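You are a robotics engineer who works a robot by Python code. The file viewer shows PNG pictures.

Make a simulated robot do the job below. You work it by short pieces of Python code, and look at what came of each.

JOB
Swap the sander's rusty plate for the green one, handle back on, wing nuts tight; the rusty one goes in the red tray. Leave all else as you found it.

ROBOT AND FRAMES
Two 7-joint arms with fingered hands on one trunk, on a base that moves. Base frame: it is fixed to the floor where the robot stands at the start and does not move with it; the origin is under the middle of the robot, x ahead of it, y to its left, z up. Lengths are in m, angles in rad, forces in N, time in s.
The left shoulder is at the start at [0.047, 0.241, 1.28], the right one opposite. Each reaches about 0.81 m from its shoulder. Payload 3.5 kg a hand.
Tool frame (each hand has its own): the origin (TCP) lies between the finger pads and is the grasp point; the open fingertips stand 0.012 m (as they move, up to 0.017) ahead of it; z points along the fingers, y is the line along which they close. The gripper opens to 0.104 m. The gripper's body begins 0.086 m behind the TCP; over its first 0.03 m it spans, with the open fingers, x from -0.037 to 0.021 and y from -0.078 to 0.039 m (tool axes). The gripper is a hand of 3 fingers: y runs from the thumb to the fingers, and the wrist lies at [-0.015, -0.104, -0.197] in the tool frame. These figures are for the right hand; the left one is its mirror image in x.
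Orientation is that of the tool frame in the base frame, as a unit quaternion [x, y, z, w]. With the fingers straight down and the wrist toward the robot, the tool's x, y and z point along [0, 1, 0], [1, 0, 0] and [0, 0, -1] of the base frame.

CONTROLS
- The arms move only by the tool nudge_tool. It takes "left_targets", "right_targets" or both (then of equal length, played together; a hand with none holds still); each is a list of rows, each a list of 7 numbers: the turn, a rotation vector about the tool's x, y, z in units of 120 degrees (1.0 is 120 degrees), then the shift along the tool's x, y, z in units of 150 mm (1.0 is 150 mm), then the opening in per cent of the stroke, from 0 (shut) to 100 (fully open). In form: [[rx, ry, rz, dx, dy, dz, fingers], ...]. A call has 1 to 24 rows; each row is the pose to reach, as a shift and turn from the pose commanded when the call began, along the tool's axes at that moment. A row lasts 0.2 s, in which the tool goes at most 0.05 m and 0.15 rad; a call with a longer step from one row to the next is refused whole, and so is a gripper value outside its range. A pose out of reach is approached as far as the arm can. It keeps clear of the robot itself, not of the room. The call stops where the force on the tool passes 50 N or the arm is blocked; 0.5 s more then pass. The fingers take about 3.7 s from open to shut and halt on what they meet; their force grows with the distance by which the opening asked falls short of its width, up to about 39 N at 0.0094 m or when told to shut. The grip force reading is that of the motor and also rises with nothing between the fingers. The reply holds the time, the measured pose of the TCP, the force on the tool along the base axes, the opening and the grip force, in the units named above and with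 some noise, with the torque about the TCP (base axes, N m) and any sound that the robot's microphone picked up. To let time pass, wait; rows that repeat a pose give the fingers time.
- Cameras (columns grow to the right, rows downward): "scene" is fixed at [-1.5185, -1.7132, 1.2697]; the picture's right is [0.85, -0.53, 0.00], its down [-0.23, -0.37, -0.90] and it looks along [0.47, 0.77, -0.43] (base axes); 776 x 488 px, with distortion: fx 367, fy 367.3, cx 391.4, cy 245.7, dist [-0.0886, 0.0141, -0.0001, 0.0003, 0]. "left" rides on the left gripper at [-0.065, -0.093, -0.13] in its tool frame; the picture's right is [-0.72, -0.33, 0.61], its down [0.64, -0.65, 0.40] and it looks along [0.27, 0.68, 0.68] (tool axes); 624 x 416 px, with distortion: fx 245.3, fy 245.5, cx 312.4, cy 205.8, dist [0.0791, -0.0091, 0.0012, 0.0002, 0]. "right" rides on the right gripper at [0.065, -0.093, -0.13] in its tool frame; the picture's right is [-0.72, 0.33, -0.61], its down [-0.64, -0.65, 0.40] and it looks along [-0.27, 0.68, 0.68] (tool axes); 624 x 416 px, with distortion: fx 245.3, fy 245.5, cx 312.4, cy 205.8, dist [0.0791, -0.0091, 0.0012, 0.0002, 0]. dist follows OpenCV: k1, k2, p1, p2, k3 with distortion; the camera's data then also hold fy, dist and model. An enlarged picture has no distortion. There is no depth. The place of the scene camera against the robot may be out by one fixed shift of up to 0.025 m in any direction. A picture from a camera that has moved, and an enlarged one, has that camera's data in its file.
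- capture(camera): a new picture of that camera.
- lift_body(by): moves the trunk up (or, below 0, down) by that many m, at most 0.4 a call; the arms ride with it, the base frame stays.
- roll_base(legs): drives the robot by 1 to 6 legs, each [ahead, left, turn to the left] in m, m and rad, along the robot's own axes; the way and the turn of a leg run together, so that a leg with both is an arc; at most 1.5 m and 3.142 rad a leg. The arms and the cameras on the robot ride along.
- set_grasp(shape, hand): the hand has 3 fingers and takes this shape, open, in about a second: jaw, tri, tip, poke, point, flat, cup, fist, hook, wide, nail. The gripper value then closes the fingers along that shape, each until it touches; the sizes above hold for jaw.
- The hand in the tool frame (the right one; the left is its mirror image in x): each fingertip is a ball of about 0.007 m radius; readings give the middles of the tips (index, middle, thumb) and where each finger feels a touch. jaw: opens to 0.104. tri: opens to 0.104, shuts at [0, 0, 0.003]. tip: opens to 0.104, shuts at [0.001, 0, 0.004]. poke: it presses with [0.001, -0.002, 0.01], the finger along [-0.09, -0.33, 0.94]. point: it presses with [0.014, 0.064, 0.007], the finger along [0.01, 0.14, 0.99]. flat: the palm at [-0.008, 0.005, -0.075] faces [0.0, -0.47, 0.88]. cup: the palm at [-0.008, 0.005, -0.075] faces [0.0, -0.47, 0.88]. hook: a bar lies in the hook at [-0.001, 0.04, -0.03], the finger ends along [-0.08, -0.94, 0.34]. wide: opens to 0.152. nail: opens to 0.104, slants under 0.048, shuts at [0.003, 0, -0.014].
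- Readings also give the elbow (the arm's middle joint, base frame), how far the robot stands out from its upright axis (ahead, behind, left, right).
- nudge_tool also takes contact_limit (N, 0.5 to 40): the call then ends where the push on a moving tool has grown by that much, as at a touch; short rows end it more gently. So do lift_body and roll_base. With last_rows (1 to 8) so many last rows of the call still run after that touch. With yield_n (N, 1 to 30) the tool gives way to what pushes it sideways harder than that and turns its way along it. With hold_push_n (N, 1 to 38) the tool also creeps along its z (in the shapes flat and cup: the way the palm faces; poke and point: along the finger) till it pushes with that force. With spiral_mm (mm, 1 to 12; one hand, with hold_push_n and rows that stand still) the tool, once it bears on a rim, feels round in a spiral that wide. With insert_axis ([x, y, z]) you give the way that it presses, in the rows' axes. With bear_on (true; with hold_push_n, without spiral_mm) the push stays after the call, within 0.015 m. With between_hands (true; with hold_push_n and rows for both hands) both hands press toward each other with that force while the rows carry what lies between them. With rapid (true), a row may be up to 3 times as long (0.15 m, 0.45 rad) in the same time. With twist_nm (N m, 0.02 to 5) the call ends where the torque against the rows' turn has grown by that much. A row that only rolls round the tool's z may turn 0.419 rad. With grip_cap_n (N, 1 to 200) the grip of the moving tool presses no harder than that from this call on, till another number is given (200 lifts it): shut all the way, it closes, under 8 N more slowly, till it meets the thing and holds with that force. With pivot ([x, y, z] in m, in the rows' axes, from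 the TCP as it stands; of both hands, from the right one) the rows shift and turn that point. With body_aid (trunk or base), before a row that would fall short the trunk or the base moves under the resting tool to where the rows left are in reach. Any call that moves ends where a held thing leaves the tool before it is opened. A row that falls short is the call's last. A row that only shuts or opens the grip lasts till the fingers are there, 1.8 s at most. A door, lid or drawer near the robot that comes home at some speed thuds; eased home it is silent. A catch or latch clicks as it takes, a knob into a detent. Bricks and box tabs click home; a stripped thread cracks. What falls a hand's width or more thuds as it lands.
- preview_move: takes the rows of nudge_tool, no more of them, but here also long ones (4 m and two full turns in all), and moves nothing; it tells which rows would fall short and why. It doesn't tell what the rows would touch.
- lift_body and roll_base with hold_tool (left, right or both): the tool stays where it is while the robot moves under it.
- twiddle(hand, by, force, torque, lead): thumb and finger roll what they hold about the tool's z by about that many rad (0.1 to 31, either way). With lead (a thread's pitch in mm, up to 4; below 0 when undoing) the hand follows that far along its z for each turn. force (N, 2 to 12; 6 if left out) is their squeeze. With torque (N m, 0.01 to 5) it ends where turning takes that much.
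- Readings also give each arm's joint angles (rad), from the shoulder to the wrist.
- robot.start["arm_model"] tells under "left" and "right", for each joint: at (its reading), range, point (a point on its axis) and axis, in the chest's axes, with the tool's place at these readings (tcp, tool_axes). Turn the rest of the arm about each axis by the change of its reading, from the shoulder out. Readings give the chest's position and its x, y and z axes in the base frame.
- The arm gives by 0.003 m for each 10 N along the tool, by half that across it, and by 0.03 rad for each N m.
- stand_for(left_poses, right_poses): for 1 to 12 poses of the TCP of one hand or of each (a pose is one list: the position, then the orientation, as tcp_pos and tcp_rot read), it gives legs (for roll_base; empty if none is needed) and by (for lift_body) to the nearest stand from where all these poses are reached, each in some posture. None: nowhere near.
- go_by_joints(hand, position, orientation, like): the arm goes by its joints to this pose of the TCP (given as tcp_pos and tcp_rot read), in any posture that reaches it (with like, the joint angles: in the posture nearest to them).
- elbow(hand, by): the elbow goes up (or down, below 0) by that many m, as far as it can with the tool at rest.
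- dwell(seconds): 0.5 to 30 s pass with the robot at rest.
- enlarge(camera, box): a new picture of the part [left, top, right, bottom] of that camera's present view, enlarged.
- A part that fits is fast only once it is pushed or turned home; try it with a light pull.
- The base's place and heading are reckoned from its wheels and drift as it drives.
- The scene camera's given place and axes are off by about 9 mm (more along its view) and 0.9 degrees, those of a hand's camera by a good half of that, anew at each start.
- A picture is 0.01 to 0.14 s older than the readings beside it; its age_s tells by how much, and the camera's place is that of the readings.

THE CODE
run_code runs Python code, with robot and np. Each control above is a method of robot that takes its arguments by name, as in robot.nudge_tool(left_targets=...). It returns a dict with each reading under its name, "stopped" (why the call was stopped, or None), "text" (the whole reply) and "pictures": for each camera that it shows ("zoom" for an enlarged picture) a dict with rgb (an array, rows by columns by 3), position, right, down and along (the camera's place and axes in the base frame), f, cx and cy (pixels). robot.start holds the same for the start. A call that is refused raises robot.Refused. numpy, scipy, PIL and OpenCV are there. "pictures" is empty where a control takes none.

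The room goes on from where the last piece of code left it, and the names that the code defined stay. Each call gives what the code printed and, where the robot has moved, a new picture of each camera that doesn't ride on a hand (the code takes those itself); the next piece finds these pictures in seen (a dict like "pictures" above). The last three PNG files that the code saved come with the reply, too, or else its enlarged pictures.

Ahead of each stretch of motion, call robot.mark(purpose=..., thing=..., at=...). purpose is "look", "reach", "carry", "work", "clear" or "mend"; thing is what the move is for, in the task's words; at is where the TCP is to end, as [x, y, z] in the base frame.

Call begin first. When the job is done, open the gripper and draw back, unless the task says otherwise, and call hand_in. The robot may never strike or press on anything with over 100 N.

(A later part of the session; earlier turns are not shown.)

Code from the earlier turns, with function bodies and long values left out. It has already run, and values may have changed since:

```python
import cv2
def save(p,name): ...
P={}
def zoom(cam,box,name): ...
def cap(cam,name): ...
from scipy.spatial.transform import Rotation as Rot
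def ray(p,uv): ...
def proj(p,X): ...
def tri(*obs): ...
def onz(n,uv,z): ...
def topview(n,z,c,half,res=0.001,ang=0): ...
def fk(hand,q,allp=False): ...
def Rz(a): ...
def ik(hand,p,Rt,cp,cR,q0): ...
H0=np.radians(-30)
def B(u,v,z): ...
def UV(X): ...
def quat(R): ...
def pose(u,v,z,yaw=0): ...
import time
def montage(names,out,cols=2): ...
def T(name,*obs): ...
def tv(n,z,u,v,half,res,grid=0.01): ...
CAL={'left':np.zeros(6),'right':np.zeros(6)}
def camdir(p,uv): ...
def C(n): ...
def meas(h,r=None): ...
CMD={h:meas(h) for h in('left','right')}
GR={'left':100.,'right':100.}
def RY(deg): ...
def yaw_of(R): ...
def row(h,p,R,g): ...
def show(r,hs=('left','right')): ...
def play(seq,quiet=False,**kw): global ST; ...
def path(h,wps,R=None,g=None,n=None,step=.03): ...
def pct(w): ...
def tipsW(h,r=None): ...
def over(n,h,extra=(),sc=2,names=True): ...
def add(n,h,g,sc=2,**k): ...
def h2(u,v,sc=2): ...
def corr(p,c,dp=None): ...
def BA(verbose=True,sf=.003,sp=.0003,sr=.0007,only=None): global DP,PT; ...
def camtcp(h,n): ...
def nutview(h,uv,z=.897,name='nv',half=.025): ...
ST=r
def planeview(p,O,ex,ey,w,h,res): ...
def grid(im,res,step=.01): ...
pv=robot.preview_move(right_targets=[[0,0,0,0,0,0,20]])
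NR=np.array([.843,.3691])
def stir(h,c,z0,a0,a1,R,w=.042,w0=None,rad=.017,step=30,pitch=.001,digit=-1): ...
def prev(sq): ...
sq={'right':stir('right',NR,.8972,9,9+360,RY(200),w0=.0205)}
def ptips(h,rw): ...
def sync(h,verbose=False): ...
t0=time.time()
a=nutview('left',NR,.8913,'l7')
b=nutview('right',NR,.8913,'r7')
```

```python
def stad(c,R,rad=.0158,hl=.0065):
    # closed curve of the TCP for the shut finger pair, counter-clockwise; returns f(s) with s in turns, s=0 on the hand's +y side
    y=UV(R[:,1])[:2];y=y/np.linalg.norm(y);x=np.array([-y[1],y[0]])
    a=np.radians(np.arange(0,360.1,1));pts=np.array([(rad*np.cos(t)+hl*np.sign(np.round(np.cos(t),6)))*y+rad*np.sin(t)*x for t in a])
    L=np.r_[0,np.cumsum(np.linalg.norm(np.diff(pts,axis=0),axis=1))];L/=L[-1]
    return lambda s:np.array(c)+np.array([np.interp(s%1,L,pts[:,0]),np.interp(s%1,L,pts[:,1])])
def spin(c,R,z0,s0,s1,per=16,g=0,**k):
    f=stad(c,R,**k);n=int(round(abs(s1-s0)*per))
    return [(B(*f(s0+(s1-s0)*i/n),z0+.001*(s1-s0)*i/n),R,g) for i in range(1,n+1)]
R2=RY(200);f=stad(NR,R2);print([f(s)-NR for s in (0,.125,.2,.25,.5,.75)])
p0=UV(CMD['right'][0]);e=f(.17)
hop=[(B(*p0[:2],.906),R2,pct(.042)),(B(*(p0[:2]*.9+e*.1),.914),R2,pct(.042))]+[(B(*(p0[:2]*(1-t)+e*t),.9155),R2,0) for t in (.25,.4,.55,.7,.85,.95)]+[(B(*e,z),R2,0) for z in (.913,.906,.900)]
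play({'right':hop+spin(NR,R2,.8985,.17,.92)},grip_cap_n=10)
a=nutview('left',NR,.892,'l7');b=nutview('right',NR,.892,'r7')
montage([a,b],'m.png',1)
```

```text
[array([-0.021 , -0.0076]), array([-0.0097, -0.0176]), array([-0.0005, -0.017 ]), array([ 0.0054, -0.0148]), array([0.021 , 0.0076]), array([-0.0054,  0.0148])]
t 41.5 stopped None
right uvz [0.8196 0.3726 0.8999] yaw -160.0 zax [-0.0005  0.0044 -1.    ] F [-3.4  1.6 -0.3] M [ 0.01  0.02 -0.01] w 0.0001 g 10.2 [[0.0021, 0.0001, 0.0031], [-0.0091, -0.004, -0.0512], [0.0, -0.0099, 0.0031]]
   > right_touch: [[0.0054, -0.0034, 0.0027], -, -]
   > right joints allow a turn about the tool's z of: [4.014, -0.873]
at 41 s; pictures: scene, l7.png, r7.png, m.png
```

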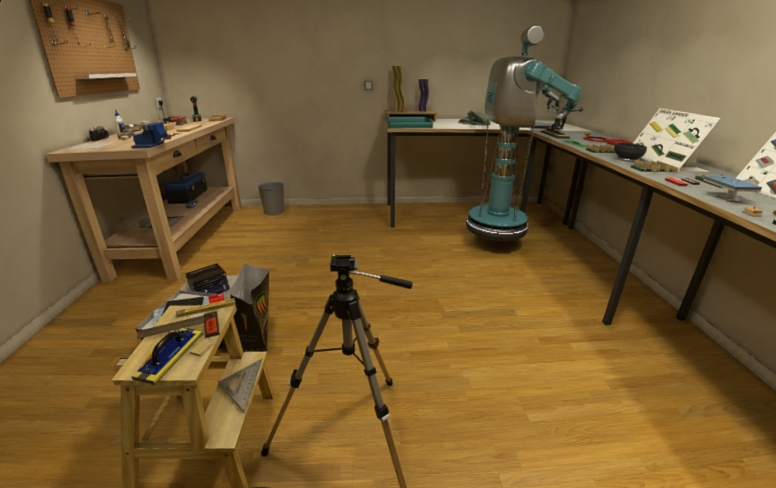

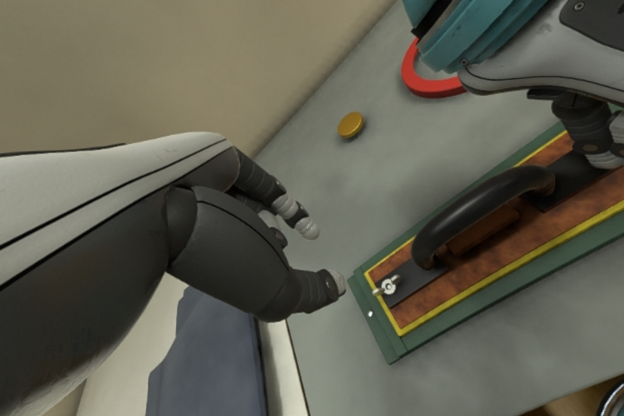

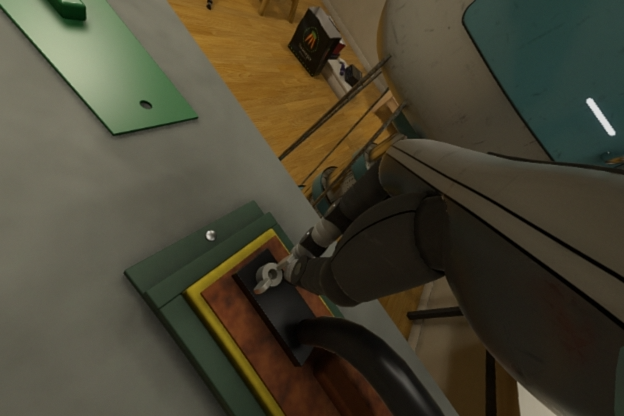

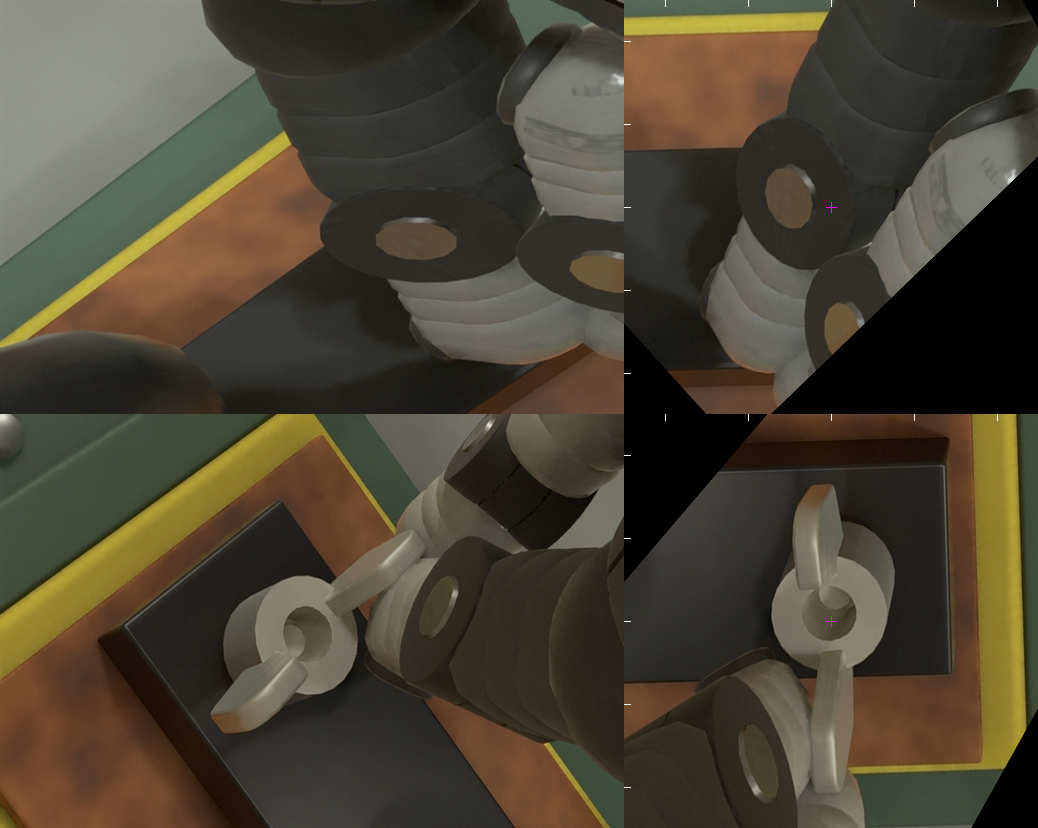

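```python
def spin(c,R,z0,s0,s1,per=16,g=0,off=(0.001,-.0045),rad=.016,hl=.005):
    f=stad(c,R,rad,hl);n=int(round(abs(s1-s0)*per))
    return [(B(*f(s0+(s1-s0)*i/n),z0+.001*(s1-s0)*i/n)-R@np.r_[off,0],R,g) for i in range(1,n+1)]
play({'right':spin(NR,R2,.8992,.92,1.92+.25)})
a=nutview('left',NR,.8928,'l7');b=nutview('right',NR,.8928,'r7')
montage([a,b],'m.png',1);zoom('scene',[540,118,576,141],'sz')
```

```text
t 46.0 stopped None
right uvz [0.8338 0.3516 0.9002] yaw -160.0 zax [-0.0005  0.0044 -1.    ] F [0.4 0.7 0.1] M [-0.01 -0.   -0.01] w 0.0001 g 2.9 [[0.0043, -0.0072, 0.0002], [-0.009, -0.0033, -0.0529], [-0.0069, 0.0012, -0.0005]]
   > right joints allow a turn about the tool's z of: [4.014, -0.873]
sz 13.90 times; it has an f, cx and cy of its own (487, 776, 3)
at 47 s; pictures: scene, r7.png, m.png, sz.png
```

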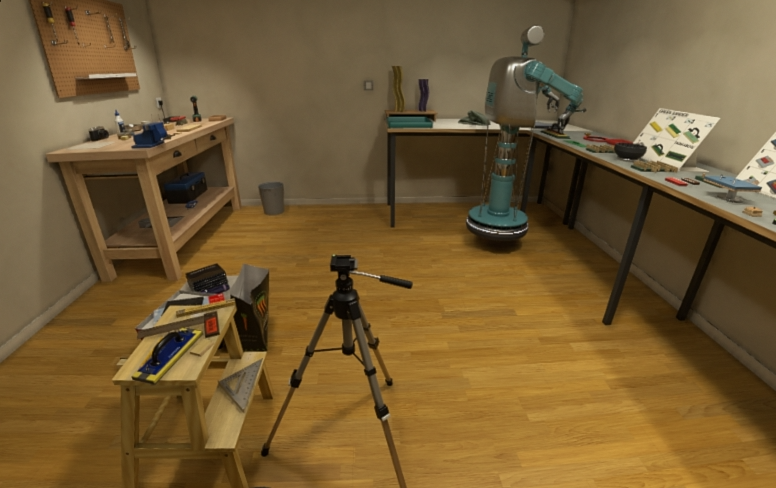

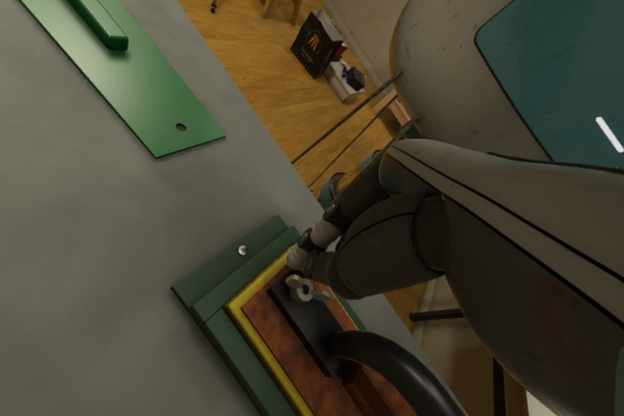

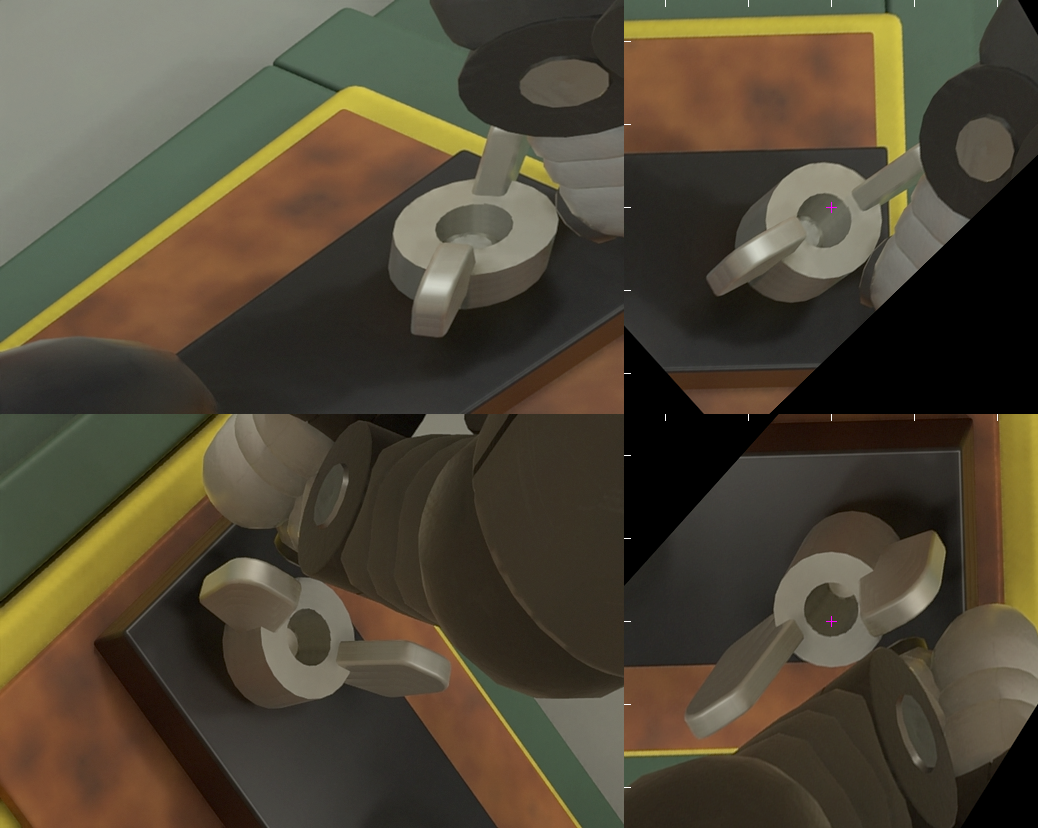

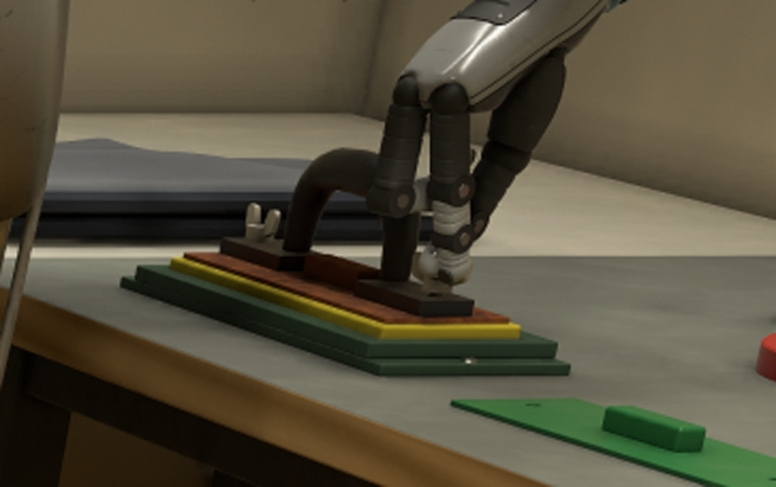

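```python
def roll(c,z,y0,y1,g,step=18):
    n=int(np.ceil(abs(y1-y0)/step*1.2));t=np.arange(1,n+1)/n;t=.6*t+.4*(3*t*t-2*t**3)
    return [(B(*c,z),RY(y0+(y1-y0)*a),g) for a in t]
GO=pct(.021)
p0=UV(CMD['right'][0])
sq=[(B(*p0[:2],.909),RY(198),0),(B(*p0[:2],.918),RY(192),0),(B(*(p0[:2]+NR)/2,.921),RY(184),GO),(B(*NR,.921),RY(176),GO)]+roll(NR,.921,176,41,GO,22)+[(B(*NR,z),RY(35),GO) for z in (.914,.905,.898,.8945)]
play({'right':sq},grip_cap_n=6)
a=nutview('left',NR,.8928,'l7');b=nutview('right',NR,.8928,'r7')
montage([a,b],'m.png',1)
```

```text
t 50.4 stopped None
right uvz [0.8417 0.3698 0.8932] yaw 34.9 zax [-0.0009 -0.0039 -1.    ] F [1.1 1.  0.1] M [-0.01 -0.    0.02] w 0.0208 g 0.1 [[-0.0001, 0.0172, 0.0044], [-0.0095, -0.004, -0.0471], [-0.0002, -0.019, 0.0023]]
   > right joints allow a turn about the tool's z of: [1.222, -3.665]
at 50 s; pictures: scene, l7.png, r7.png, m.png
```

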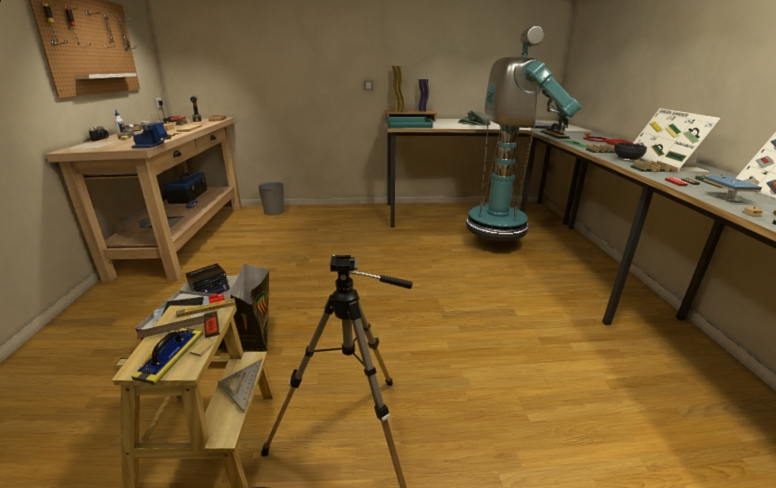

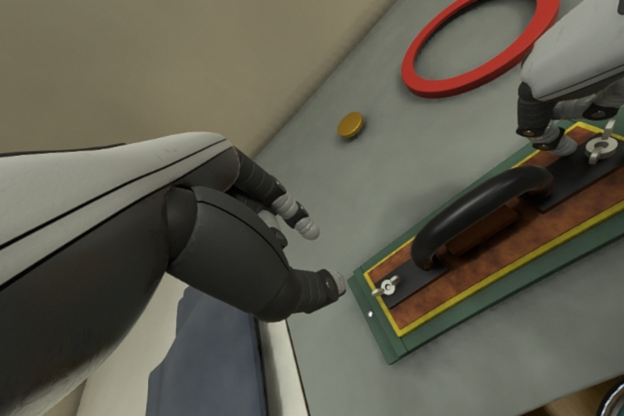

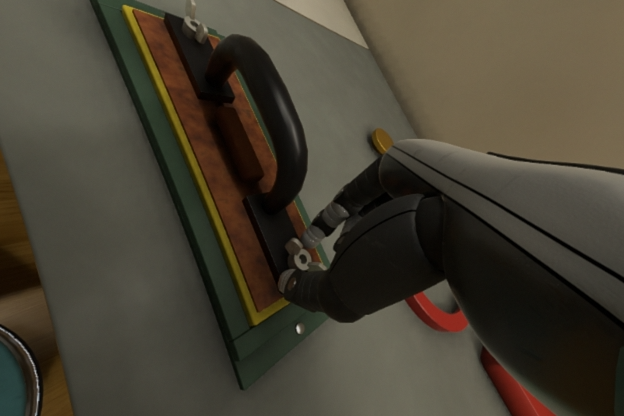

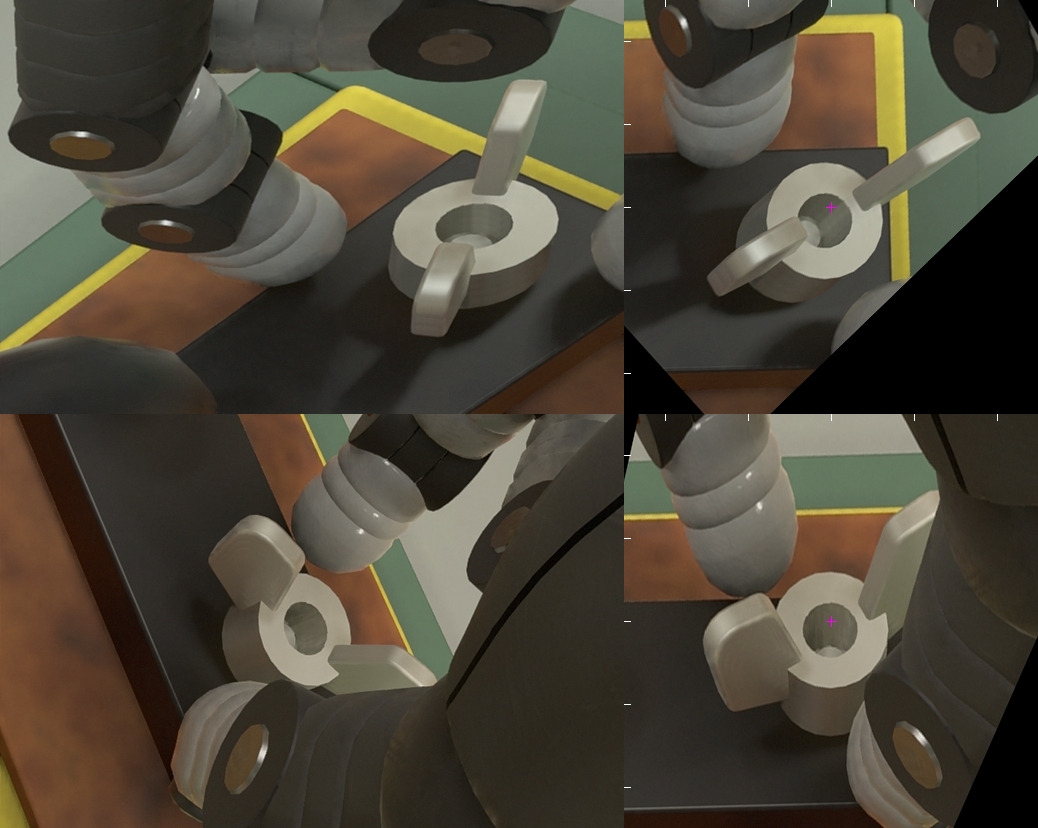

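```python
play({'right':[(B(*NR,.8955),RY(35),0)]*4},grip_cap_n=6)
play({'right':roll(NR,.8955,35,215,0)+[(B(*NR,.898),RY(215),0)]*3})
a=nutview('left',NR,.8933,'l7');b=nutview('right',NR,.8933,'r7')
montage([a,b],'m.png',1)
```

```text
t 51.7 stopped None
right uvz [0.843  0.3699 0.8953] yaw 35.1 zax [-0.0024 -0.0015 -1.    ] F [-0.8  1.   0.2] M [-0.01 -0.    0.  ] w 0.0098 g 6.2 [[0.0006, 0.0103, 0.0041], [-0.0091, -0.0044, -0.0522], [-0.0003, -0.014, 0.0032]]
   > left_mean force: [0.1, 0.12, -0.04]
   > right_mean force: [0.02, 0.32, -0.09]
   > right_touch: [[-0.0015, 0.0057, 0.0035], -, [0.0001, -0.0081, 0.0042]]
   > right joints allow a turn about the tool's z of: [1.222, -3.665]
t 54.9 stopped None
right uvz [0.8424 0.3681 0.8961] yaw -145.1 zax [ 0.002  -0.0004 -1.    ] F [-1.9 -2.  -2.1] M [-0.04  0.01 -0.04] w 0.0086 g 6.3 [[0.0015, 0.011, 0.0039], [-0.0095, -0.0024, -0.0575], [0.0, -0.013, 0.0038]]
   > left_mean force: [-0.3, -0.01, 0.12]
   > right_mean force: [-2.02, -0.2, -2.81]
   > right_touch: [[0.0008, 0.0073, 0.005], -, [-0.0022, -0.0095, 0.0047]]
   > right joints allow a turn about the tool's z of: [4.363, -0.524]
at 55 s; pictures: scene, l7.png, r7.png, m.png
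```

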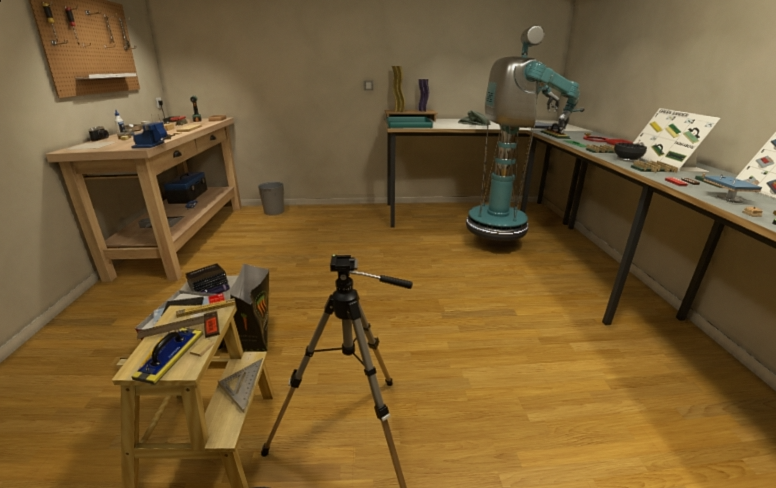

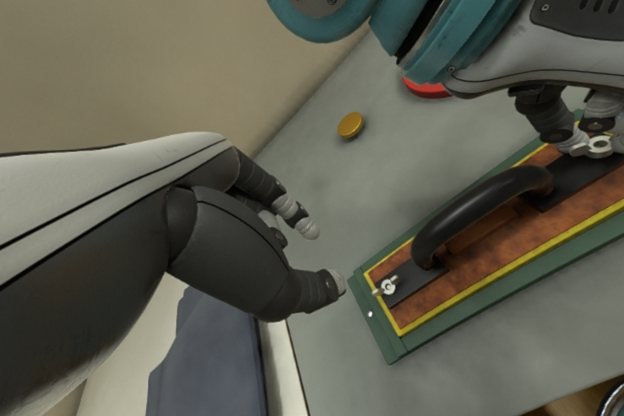

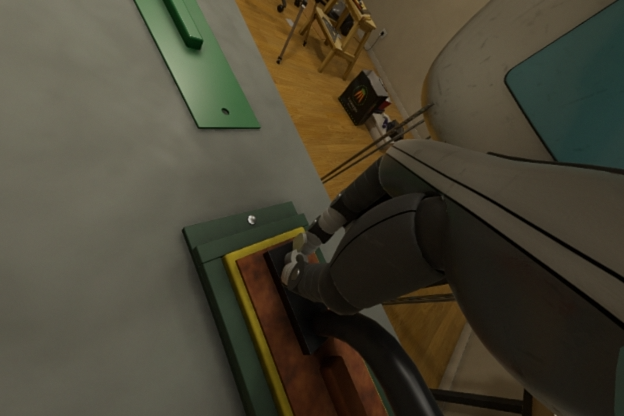

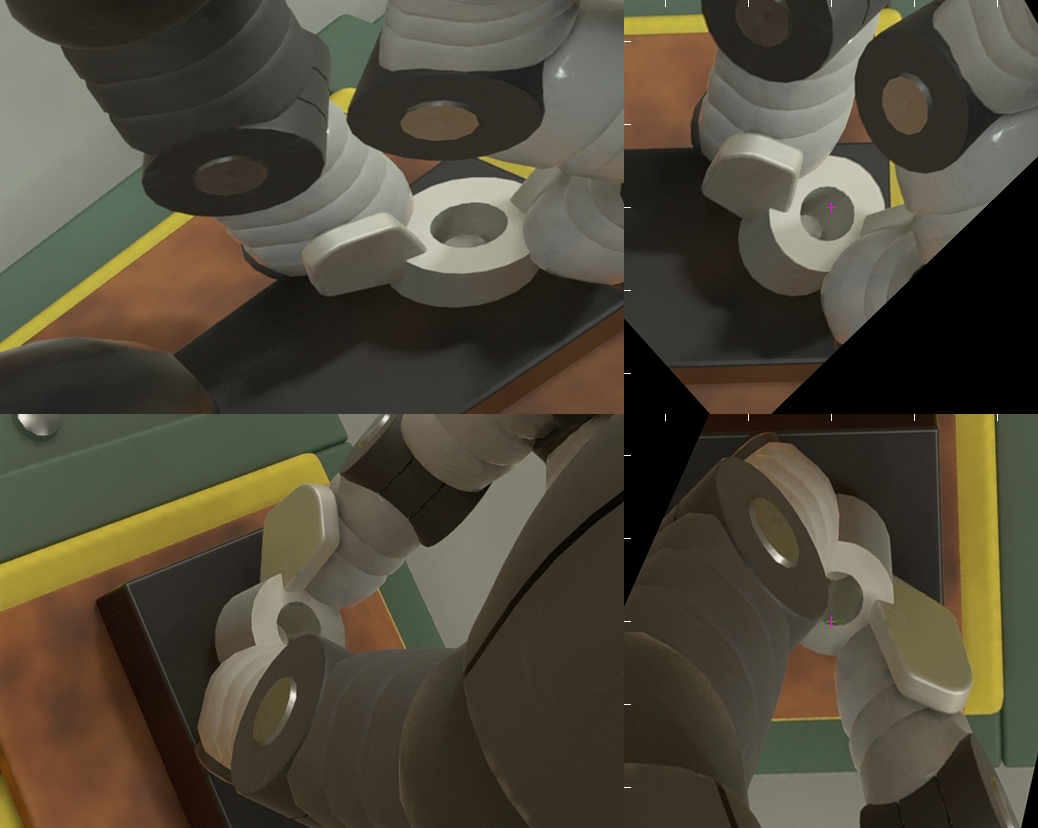

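```python
NR=np.array([.8434,.3691]);GO=pct(.019)
def back(h,c,z,y0,y1,z1,zl=None,g=None):
    g=g or GO;zl=zl or z1+.023;s=np.sign(y1-y0)
    return [(B(*c,z),RY(y0+s*4),g),(B(*c,z+.004),RY(y0+s*9),g),(B(*c,z+.014),RY(y0+s*17),g),(B(*c,zl),RY(y0+s*25),g)]+roll(c,zl,y0+s*25,y1-s*2,g,21)+[(B(*c,zz),RY(y1),g) for zz in (zl-.004,z1+.010,z1+.003,z1)]
def mf(h): return UV(ST[h+'_mean force'])
turned=1241;z=.8955;yw=215;ims=[]
for k in range(2):
    z+=.0005
    play({'right':back('right',NR,z+.001,yw,yw-192,z)},quiet=True)
    if ST['stopped']: show(ST,['right']);break
    play({'right':roll(NR,z,yw-192,yw,0)+[(B(*NR,z+.003),RY(yw),0)]*3},grip_cap_n=6);turned+=180
    ims.append(nutview('left',NR,.8898+turned/360e3,'l7'))
    if ST['stopped'] or mf('right')[2]>-1.2: break
ims.append(nutview('right',NR,.8898+turned/360e3,'r7'));montage(ims,'m.png',1);print(turned)
import os
for f_ in ('l7.png','r7.png'): os.remove(f_)
```

```text
t 62.5 stopped None
right uvz [0.8429 0.3697 0.898 ] yaw -144.9 zax [ 0.0048  0.003  -1.    ] F [-1.  -1.6 -2.4] M [ 0.   -0.01  0.01] w 0.0134 g 5.9 [[0.0012, 0.0121, 0.0038], [-0.0083, -0.002, -0.057], [0.0001, -0.0119, 0.0025]]
   > left_mean force: [0.09, 0.22, -0.08]
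   > right_mean force: [-1.26, 0.02, -2.77]
   > right_touch: [[0.0016, 0.009, 0.0055], -, [-0.0019, -0.0083, 0.0037]]
   > right joints allow a turn about the tool's z of: [4.189, -0.524]
t 70.1 stopped None
right uvz [0.843  0.3699 0.8975] yaw -145.2 zax [-0.002   0.0004 -1.    ] F [-0.1  0.3 -2.8] M [-0.02  0.01 -0.02] w 0.0128 g 6.2 [[0.0009, 0.0126, 0.0034], [-0.008, -0.0031, -0.058], [0.0011, -0.0113, 0.0011]]
   > left_mean force: [-0.08, -0.36, 0.45]
   > right_mean force: [0.16, -0.48, -1.92]
   > right_touch: [[0.0015, 0.0079, 0.005], -, [-0.0004, -0.0069, 0.0033]]
   > right joints allow a turn about the tool's z of: [4.189, -0.524]
1601
at 70 s; pictures: scene, m.png
```

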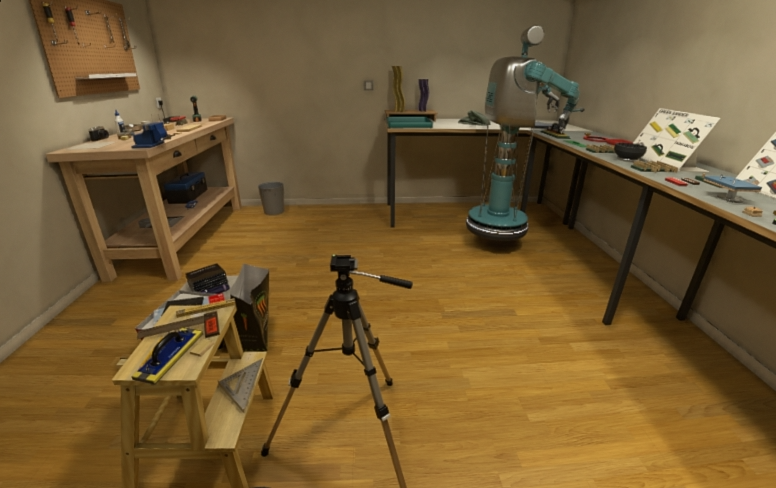

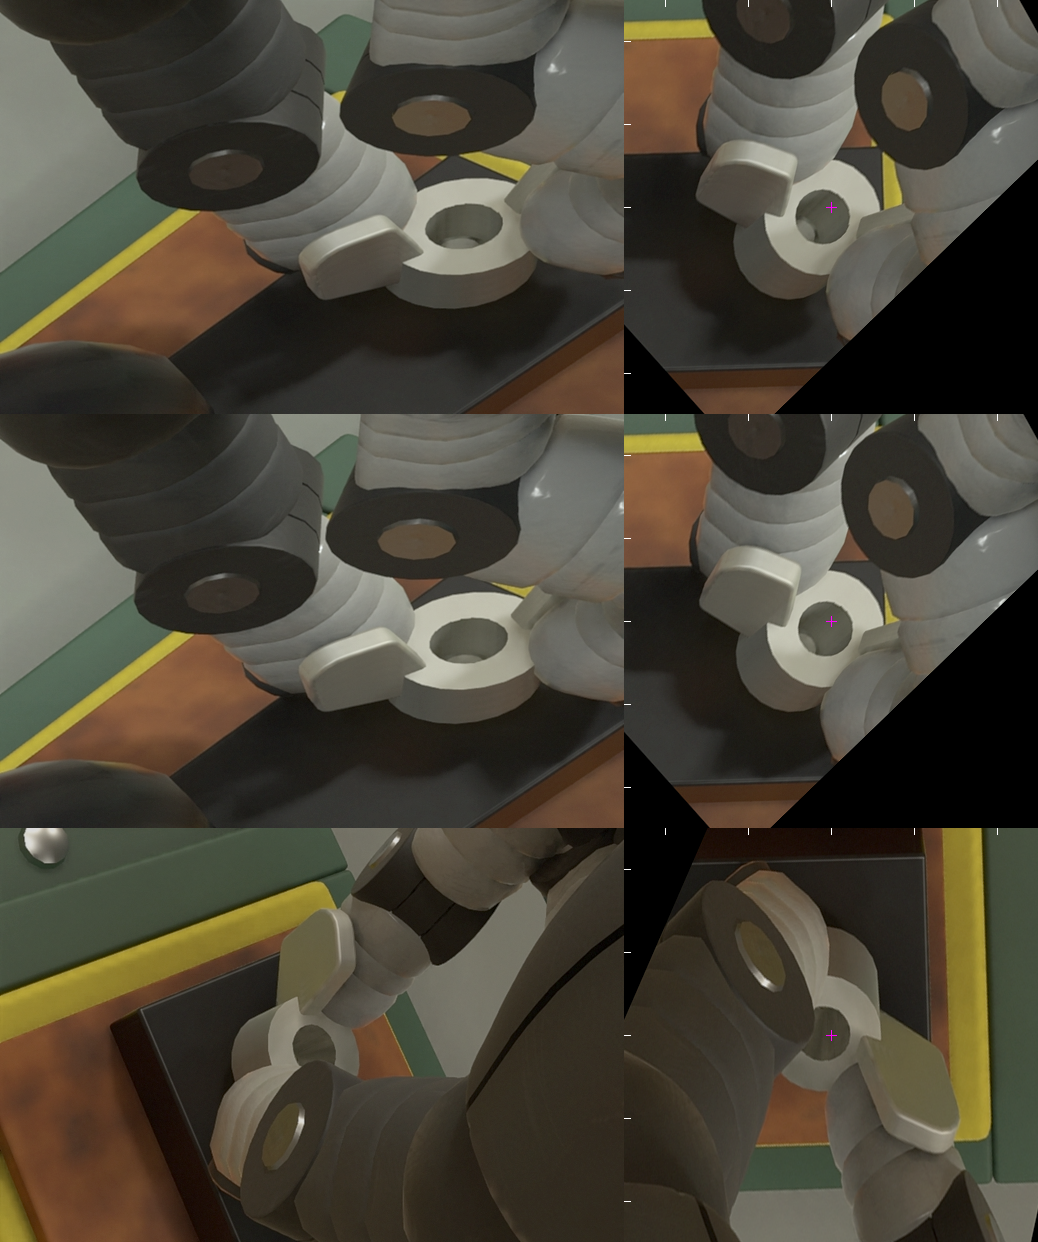

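```python
def cap(cam,name,keep=True):
    z=robot.capture(camera=cam); p=z['pictures'][cam]; P[name]=p
    if keep: save(p,name+'.png')
    return p
def nutview(h,uv,z=.897,name='nv',half=.025):
    cap(h,name,False);q=corr(P[name],CAL[h]);c=proj(q,B(*uv,z));d=np.linalg.norm(B(*uv,z)-q['position'])
    w=max(52,int(245*half*1.6/d));x0=int(np.clip(c[0]-w,0,624-2*w));hh=int(w*2/3);y0=int(np.clip(c[1]-hh,0,416-2*hh))
    P[name]=robot.enlarge(camera=h,box=[x0,y0,x0+2*w,y0+2*hh])['pictures']['zoom'];P[name+'c']=corr(P[name],CAL[h])
    g=lambda im:(255*(np.asarray(im)/255.)**.75).astype(np.uint8)
    a=g(P[name]['rgb']);a=np.pad(a,((0,max(0,414-a.shape[0])),(0,0),(0,0)))[:414]
    b=g(tv(name+'c',z,uv[0],uv[1],half,2*half/414.01))[:414].copy();cv2.drawMarker(b,(207,207),(255,0,255),cv2.MARKER_CROSS,12,1)
    return np.hstack([a,b])
ims=[]
for k in range(2):
    z+=.0005
    play({'right':back('right',NR,z+.001,yw,yw-192,z)},quiet=True)
    if ST['stopped']: show(ST,['right']);break
    play({'right':roll(NR,z,yw-192,yw,0)+[(B(*NR,z+.003),RY(yw),0)]*3},grip_cap_n=6);turned+=180
    ims.append(nutview('left',NR,.8898+turned/360e3,'l7'))
    if ST['stopped'] or mf('right')[2]>-1.3: break
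ims.append(nutview('right',NR,.8898+turned/360e3,'r7'));montage(ims,'m.png',1);print(turned)
```

```text
t 77.4 stopped None
right uvz [0.8435 0.3694 0.8994] yaw -144.9 zax [ 0.0004  0.002  -1.    ] F [-0.1  0.  -0.6] M [-0.01  0.03 -0.01] w 0.0088 g 5.8 [[0.0006, 0.011, 0.0047], [-0.0092, -0.003, -0.0578], [0.0002, -0.0135, 0.0029]]
   > left_mean force: [0.17, -0.07, 0.31]
   > right_mean force: [-0.46, -0.25, -0.07]
   > right_touch: [[0.0, 0.0075, 0.0032], -, [0.0001, -0.0078, 0.0038]]
   > right joints allow a turn about the tool's z of: [4.189, -0.524]
1781
at 77 s; pictures: scene, m.png
```

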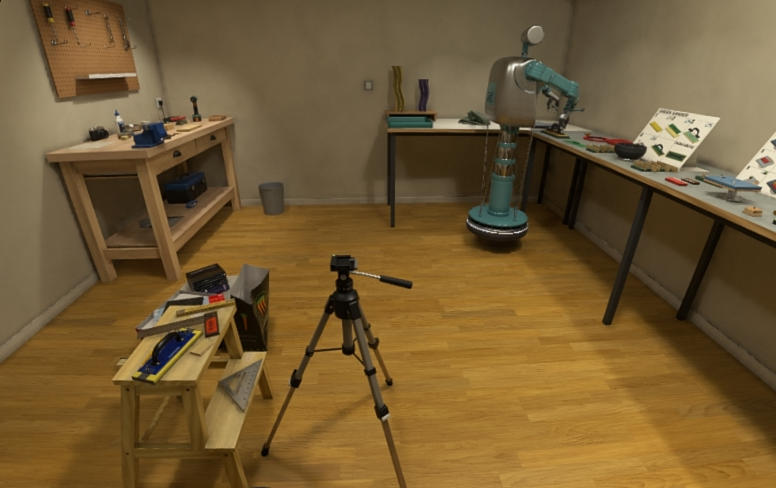

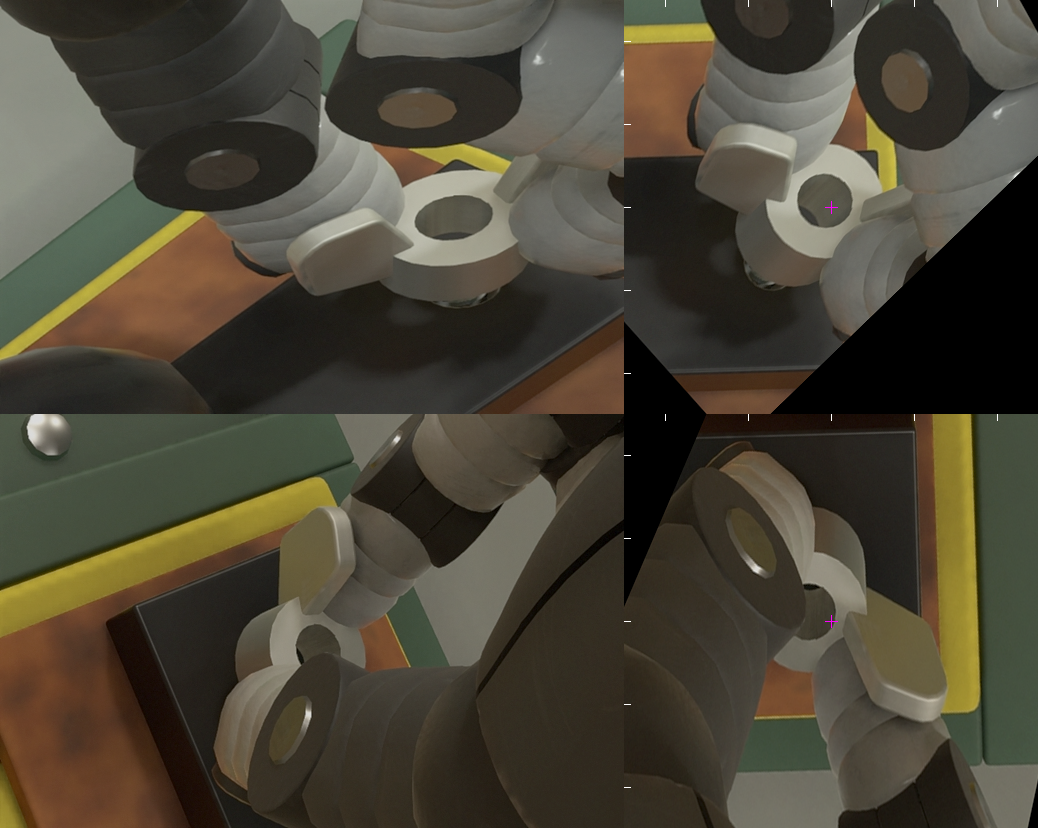

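```python
X,e=tri((P['l7c'],(454,218)),(P['r7c'],(318,238)));p,R=meas('right');print(UV(X),e,R.T@(X-p))
PR=np.array([.937,.385]);ZT=.8515
robot.mark(purpose='carry',thing='right wing nut',at=B(*PR,ZT+.012).tolist())
sq=[(B(*NR,zz),RY(yw-a),0) for zz,a in ((.904,0),(.912,4),(.922,12))]+roll(NR,.922,yw-12,100,0,20)
sv=CMD['right'];CMD['right']=(sq[-1][0],sq[-1][1]);sq+=path('right',[B(.90,.379,.915),B(*PR,.874)],RY(40),0,n=10);CMD['right']=sv
prev({'right':sq});play({'right':sq})
montage([nutview('left',PR,.872,'l7'),nutview('right',PR,.872,'r7'),nutview('left',NR,.8875,'l8')],'m.png',1)
```

```text
[0.8442 0.3711 0.8949] [0.001, 0.001] [-0.001  -0.0016  0.0045]
every row is in reach
t 78.5 stopped stopped in row 5 (right hand): the held thing left the tool; the commanded pose is now the measured one
right uvz [0.8445 0.3695 0.923 ] yaw -168.8 zax [ 0.  0. -1.] F [ 0.8 -0.1 -0.4] M [ 0.03  0.02 -0.02] w 0.0001 g 1.4 [[0.0014, 0.0066, 0.0038], [-0.0091, -0.0036, -0.0479], [0.0007, -0.0093, 0.0019]]
   > right joints allow a turn about the tool's z of: [3.665, -1.047]
   > stopped in row 5 (right hand): the held thing left the tool; the commanded pose is now the measured one
at 78 s; pictures: scene, m.png
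```

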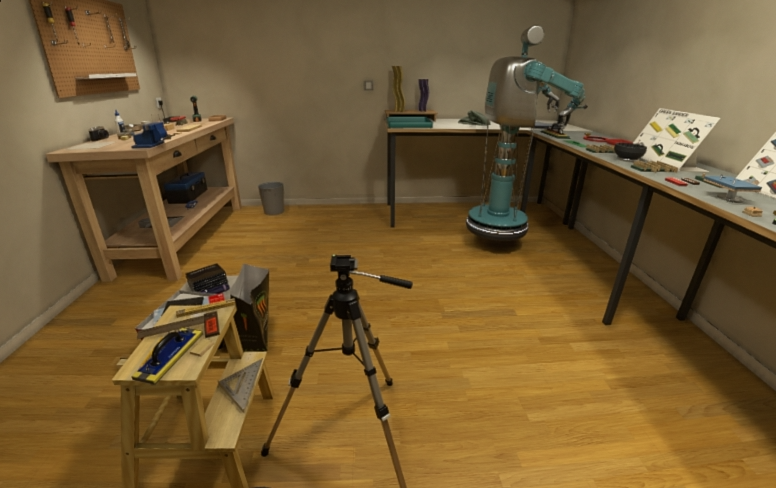

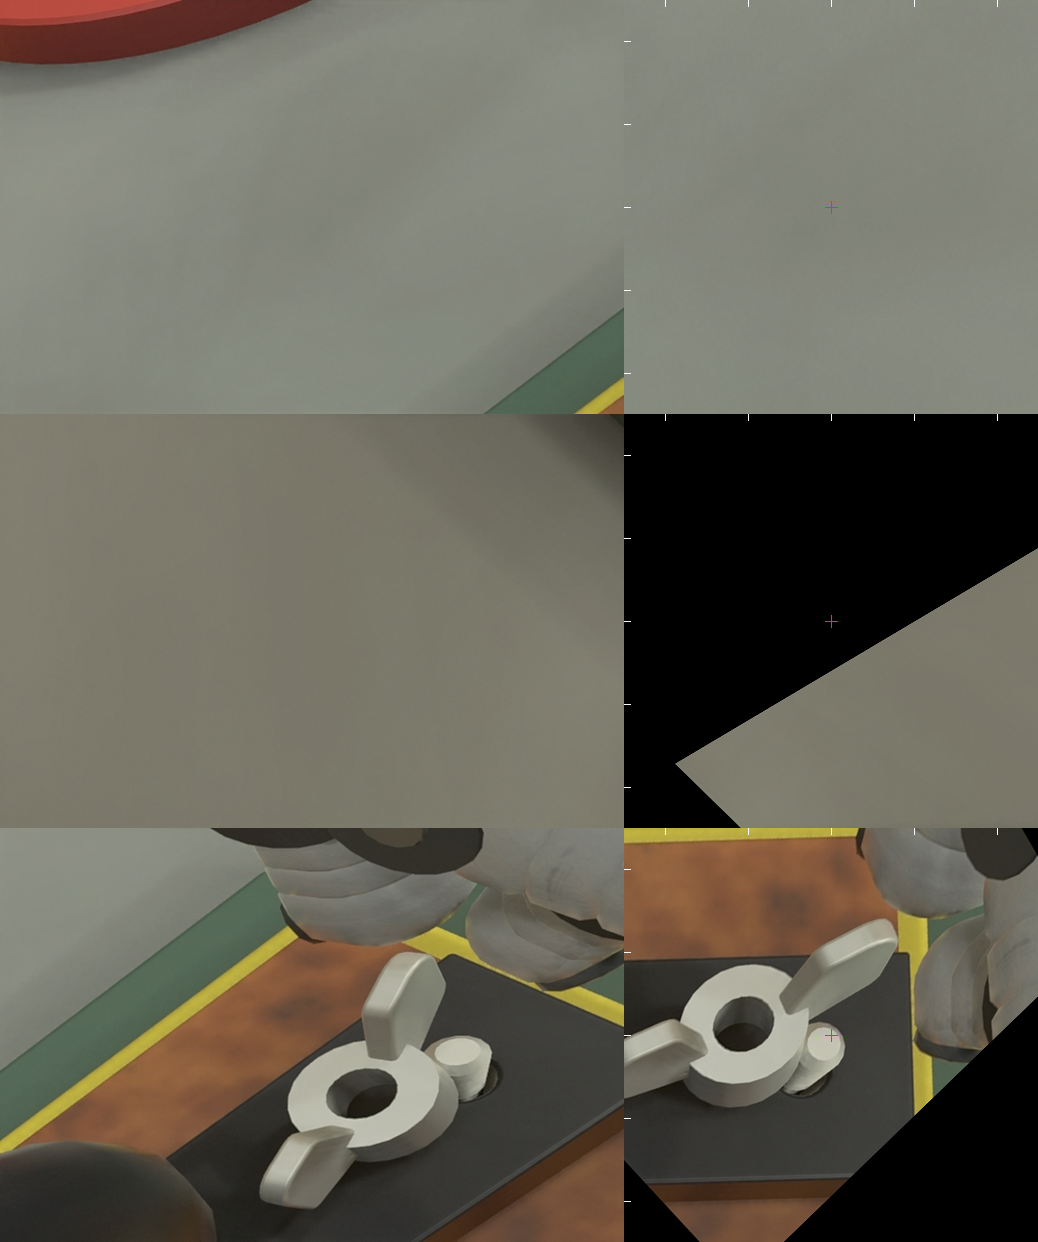

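```python
GR['right']=0
N1=np.array([.845,.379])
montage([nutview('left',N1,.89,'l7'),nutview('right',N1,.89,'r7')],'m.png',1)
zoom('scene',[540,118,576,141],'sz')
```

```text
sz 13.90 times; it has an f, cx and cy of its own (487, 776, 3)
at 78 s; pictures: m.png, sz.png
```

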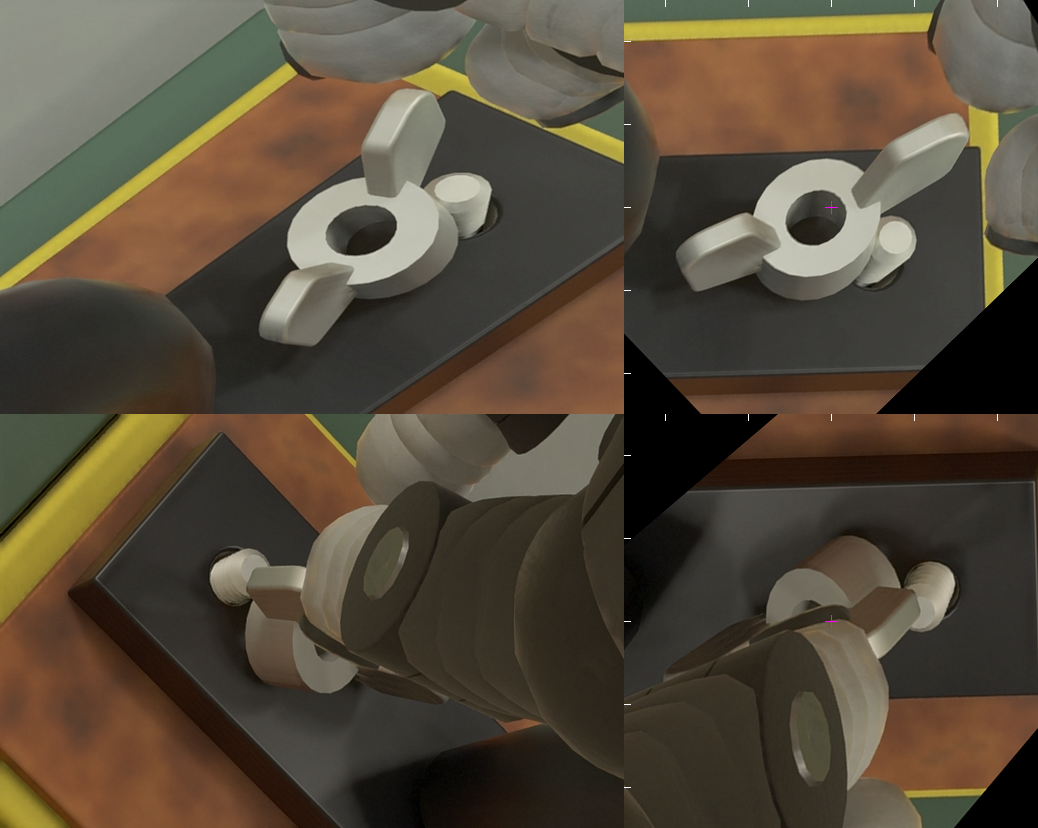

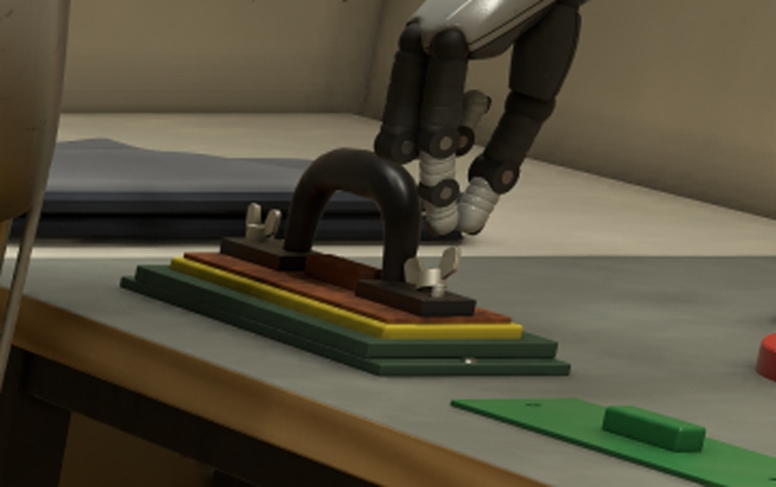

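```python
WP=np.array([(7,4),(14.8,8.5),(16.4,15),(15.7,17.2),(14,18.1),(8.5,18.1),(7,16.8),(4.5,8.5)])*1e-3
def nutlines(c,R):
    a=np.radians(np.arange(0,361,15));L=[]
    for r_,z_ in((.007,0),(.007,.0085),(.0032,.0085)): L.append(np.c_[r_*np.cos(a),r_*np.sin(a),np.full(len(a),z_)])
    for s in(1,-1):
        for t in(.0014,-.0014): L.append(np.c_[s*WP[:,0],np.full(len(WP),t),WP[:,1]])
    return [c+(l-[0,0,.0085])@R.T for l in L]
def draw(q,lines,sc=2,col=(255,0,255)):
    im=cv2.resize(np.asarray(q['rgb']).astype(np.uint8),None,fx=sc,fy=sc,interpolation=cv2.INTER_CUBIC);im=np.ascontiguousarray((255*(im/255.)**.7).astype(np.uint8))
    for l in lines: cv2.polylines(im,[np.round((np.array([proj(q,X) for X in l])+.5)*sc*4).astype(np.int32)],False,col,1,cv2.LINE_AA,2)
    return im
def nutR_(az,tx=0,ty=0): return Rz(H0+np.radians(az))@Rot.from_rotvec(np.radians([tx,ty,0])).as_matrix()
X,e=tri((P['l7c'],(457,190)),(P['r7c'],(252,574-414)));print('stud',UV(X),e)
print('corner',UV(onz(P['l7c'],(451,91),.8813)),UV(onz(P['r7c'],(94,583-414),.8813)),UV(PT['footRoF']))
X,e=tri((P['l7c'],(361,230)),(P['r7c'],(326,636-414)));print('hole',UV(X),e)
c=X;R=nutR_(300,0,-12)
montage([draw(P['l7c'],nutlines(c,R)),draw(P['r7c'],nutlines(c,R))],'m.png',1)
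```

```text
stud [0.8434 0.3694 0.8851] [0.0005, 0.0005]
corner [0.8559 0.3566 0.8813] [0.858  0.3563 0.8813] [0.8573 0.3562 0.8813]
hole [0.8442 0.3808 0.8893] [0.0004, 0.0004]
at 78 s; pictures: m.png
```

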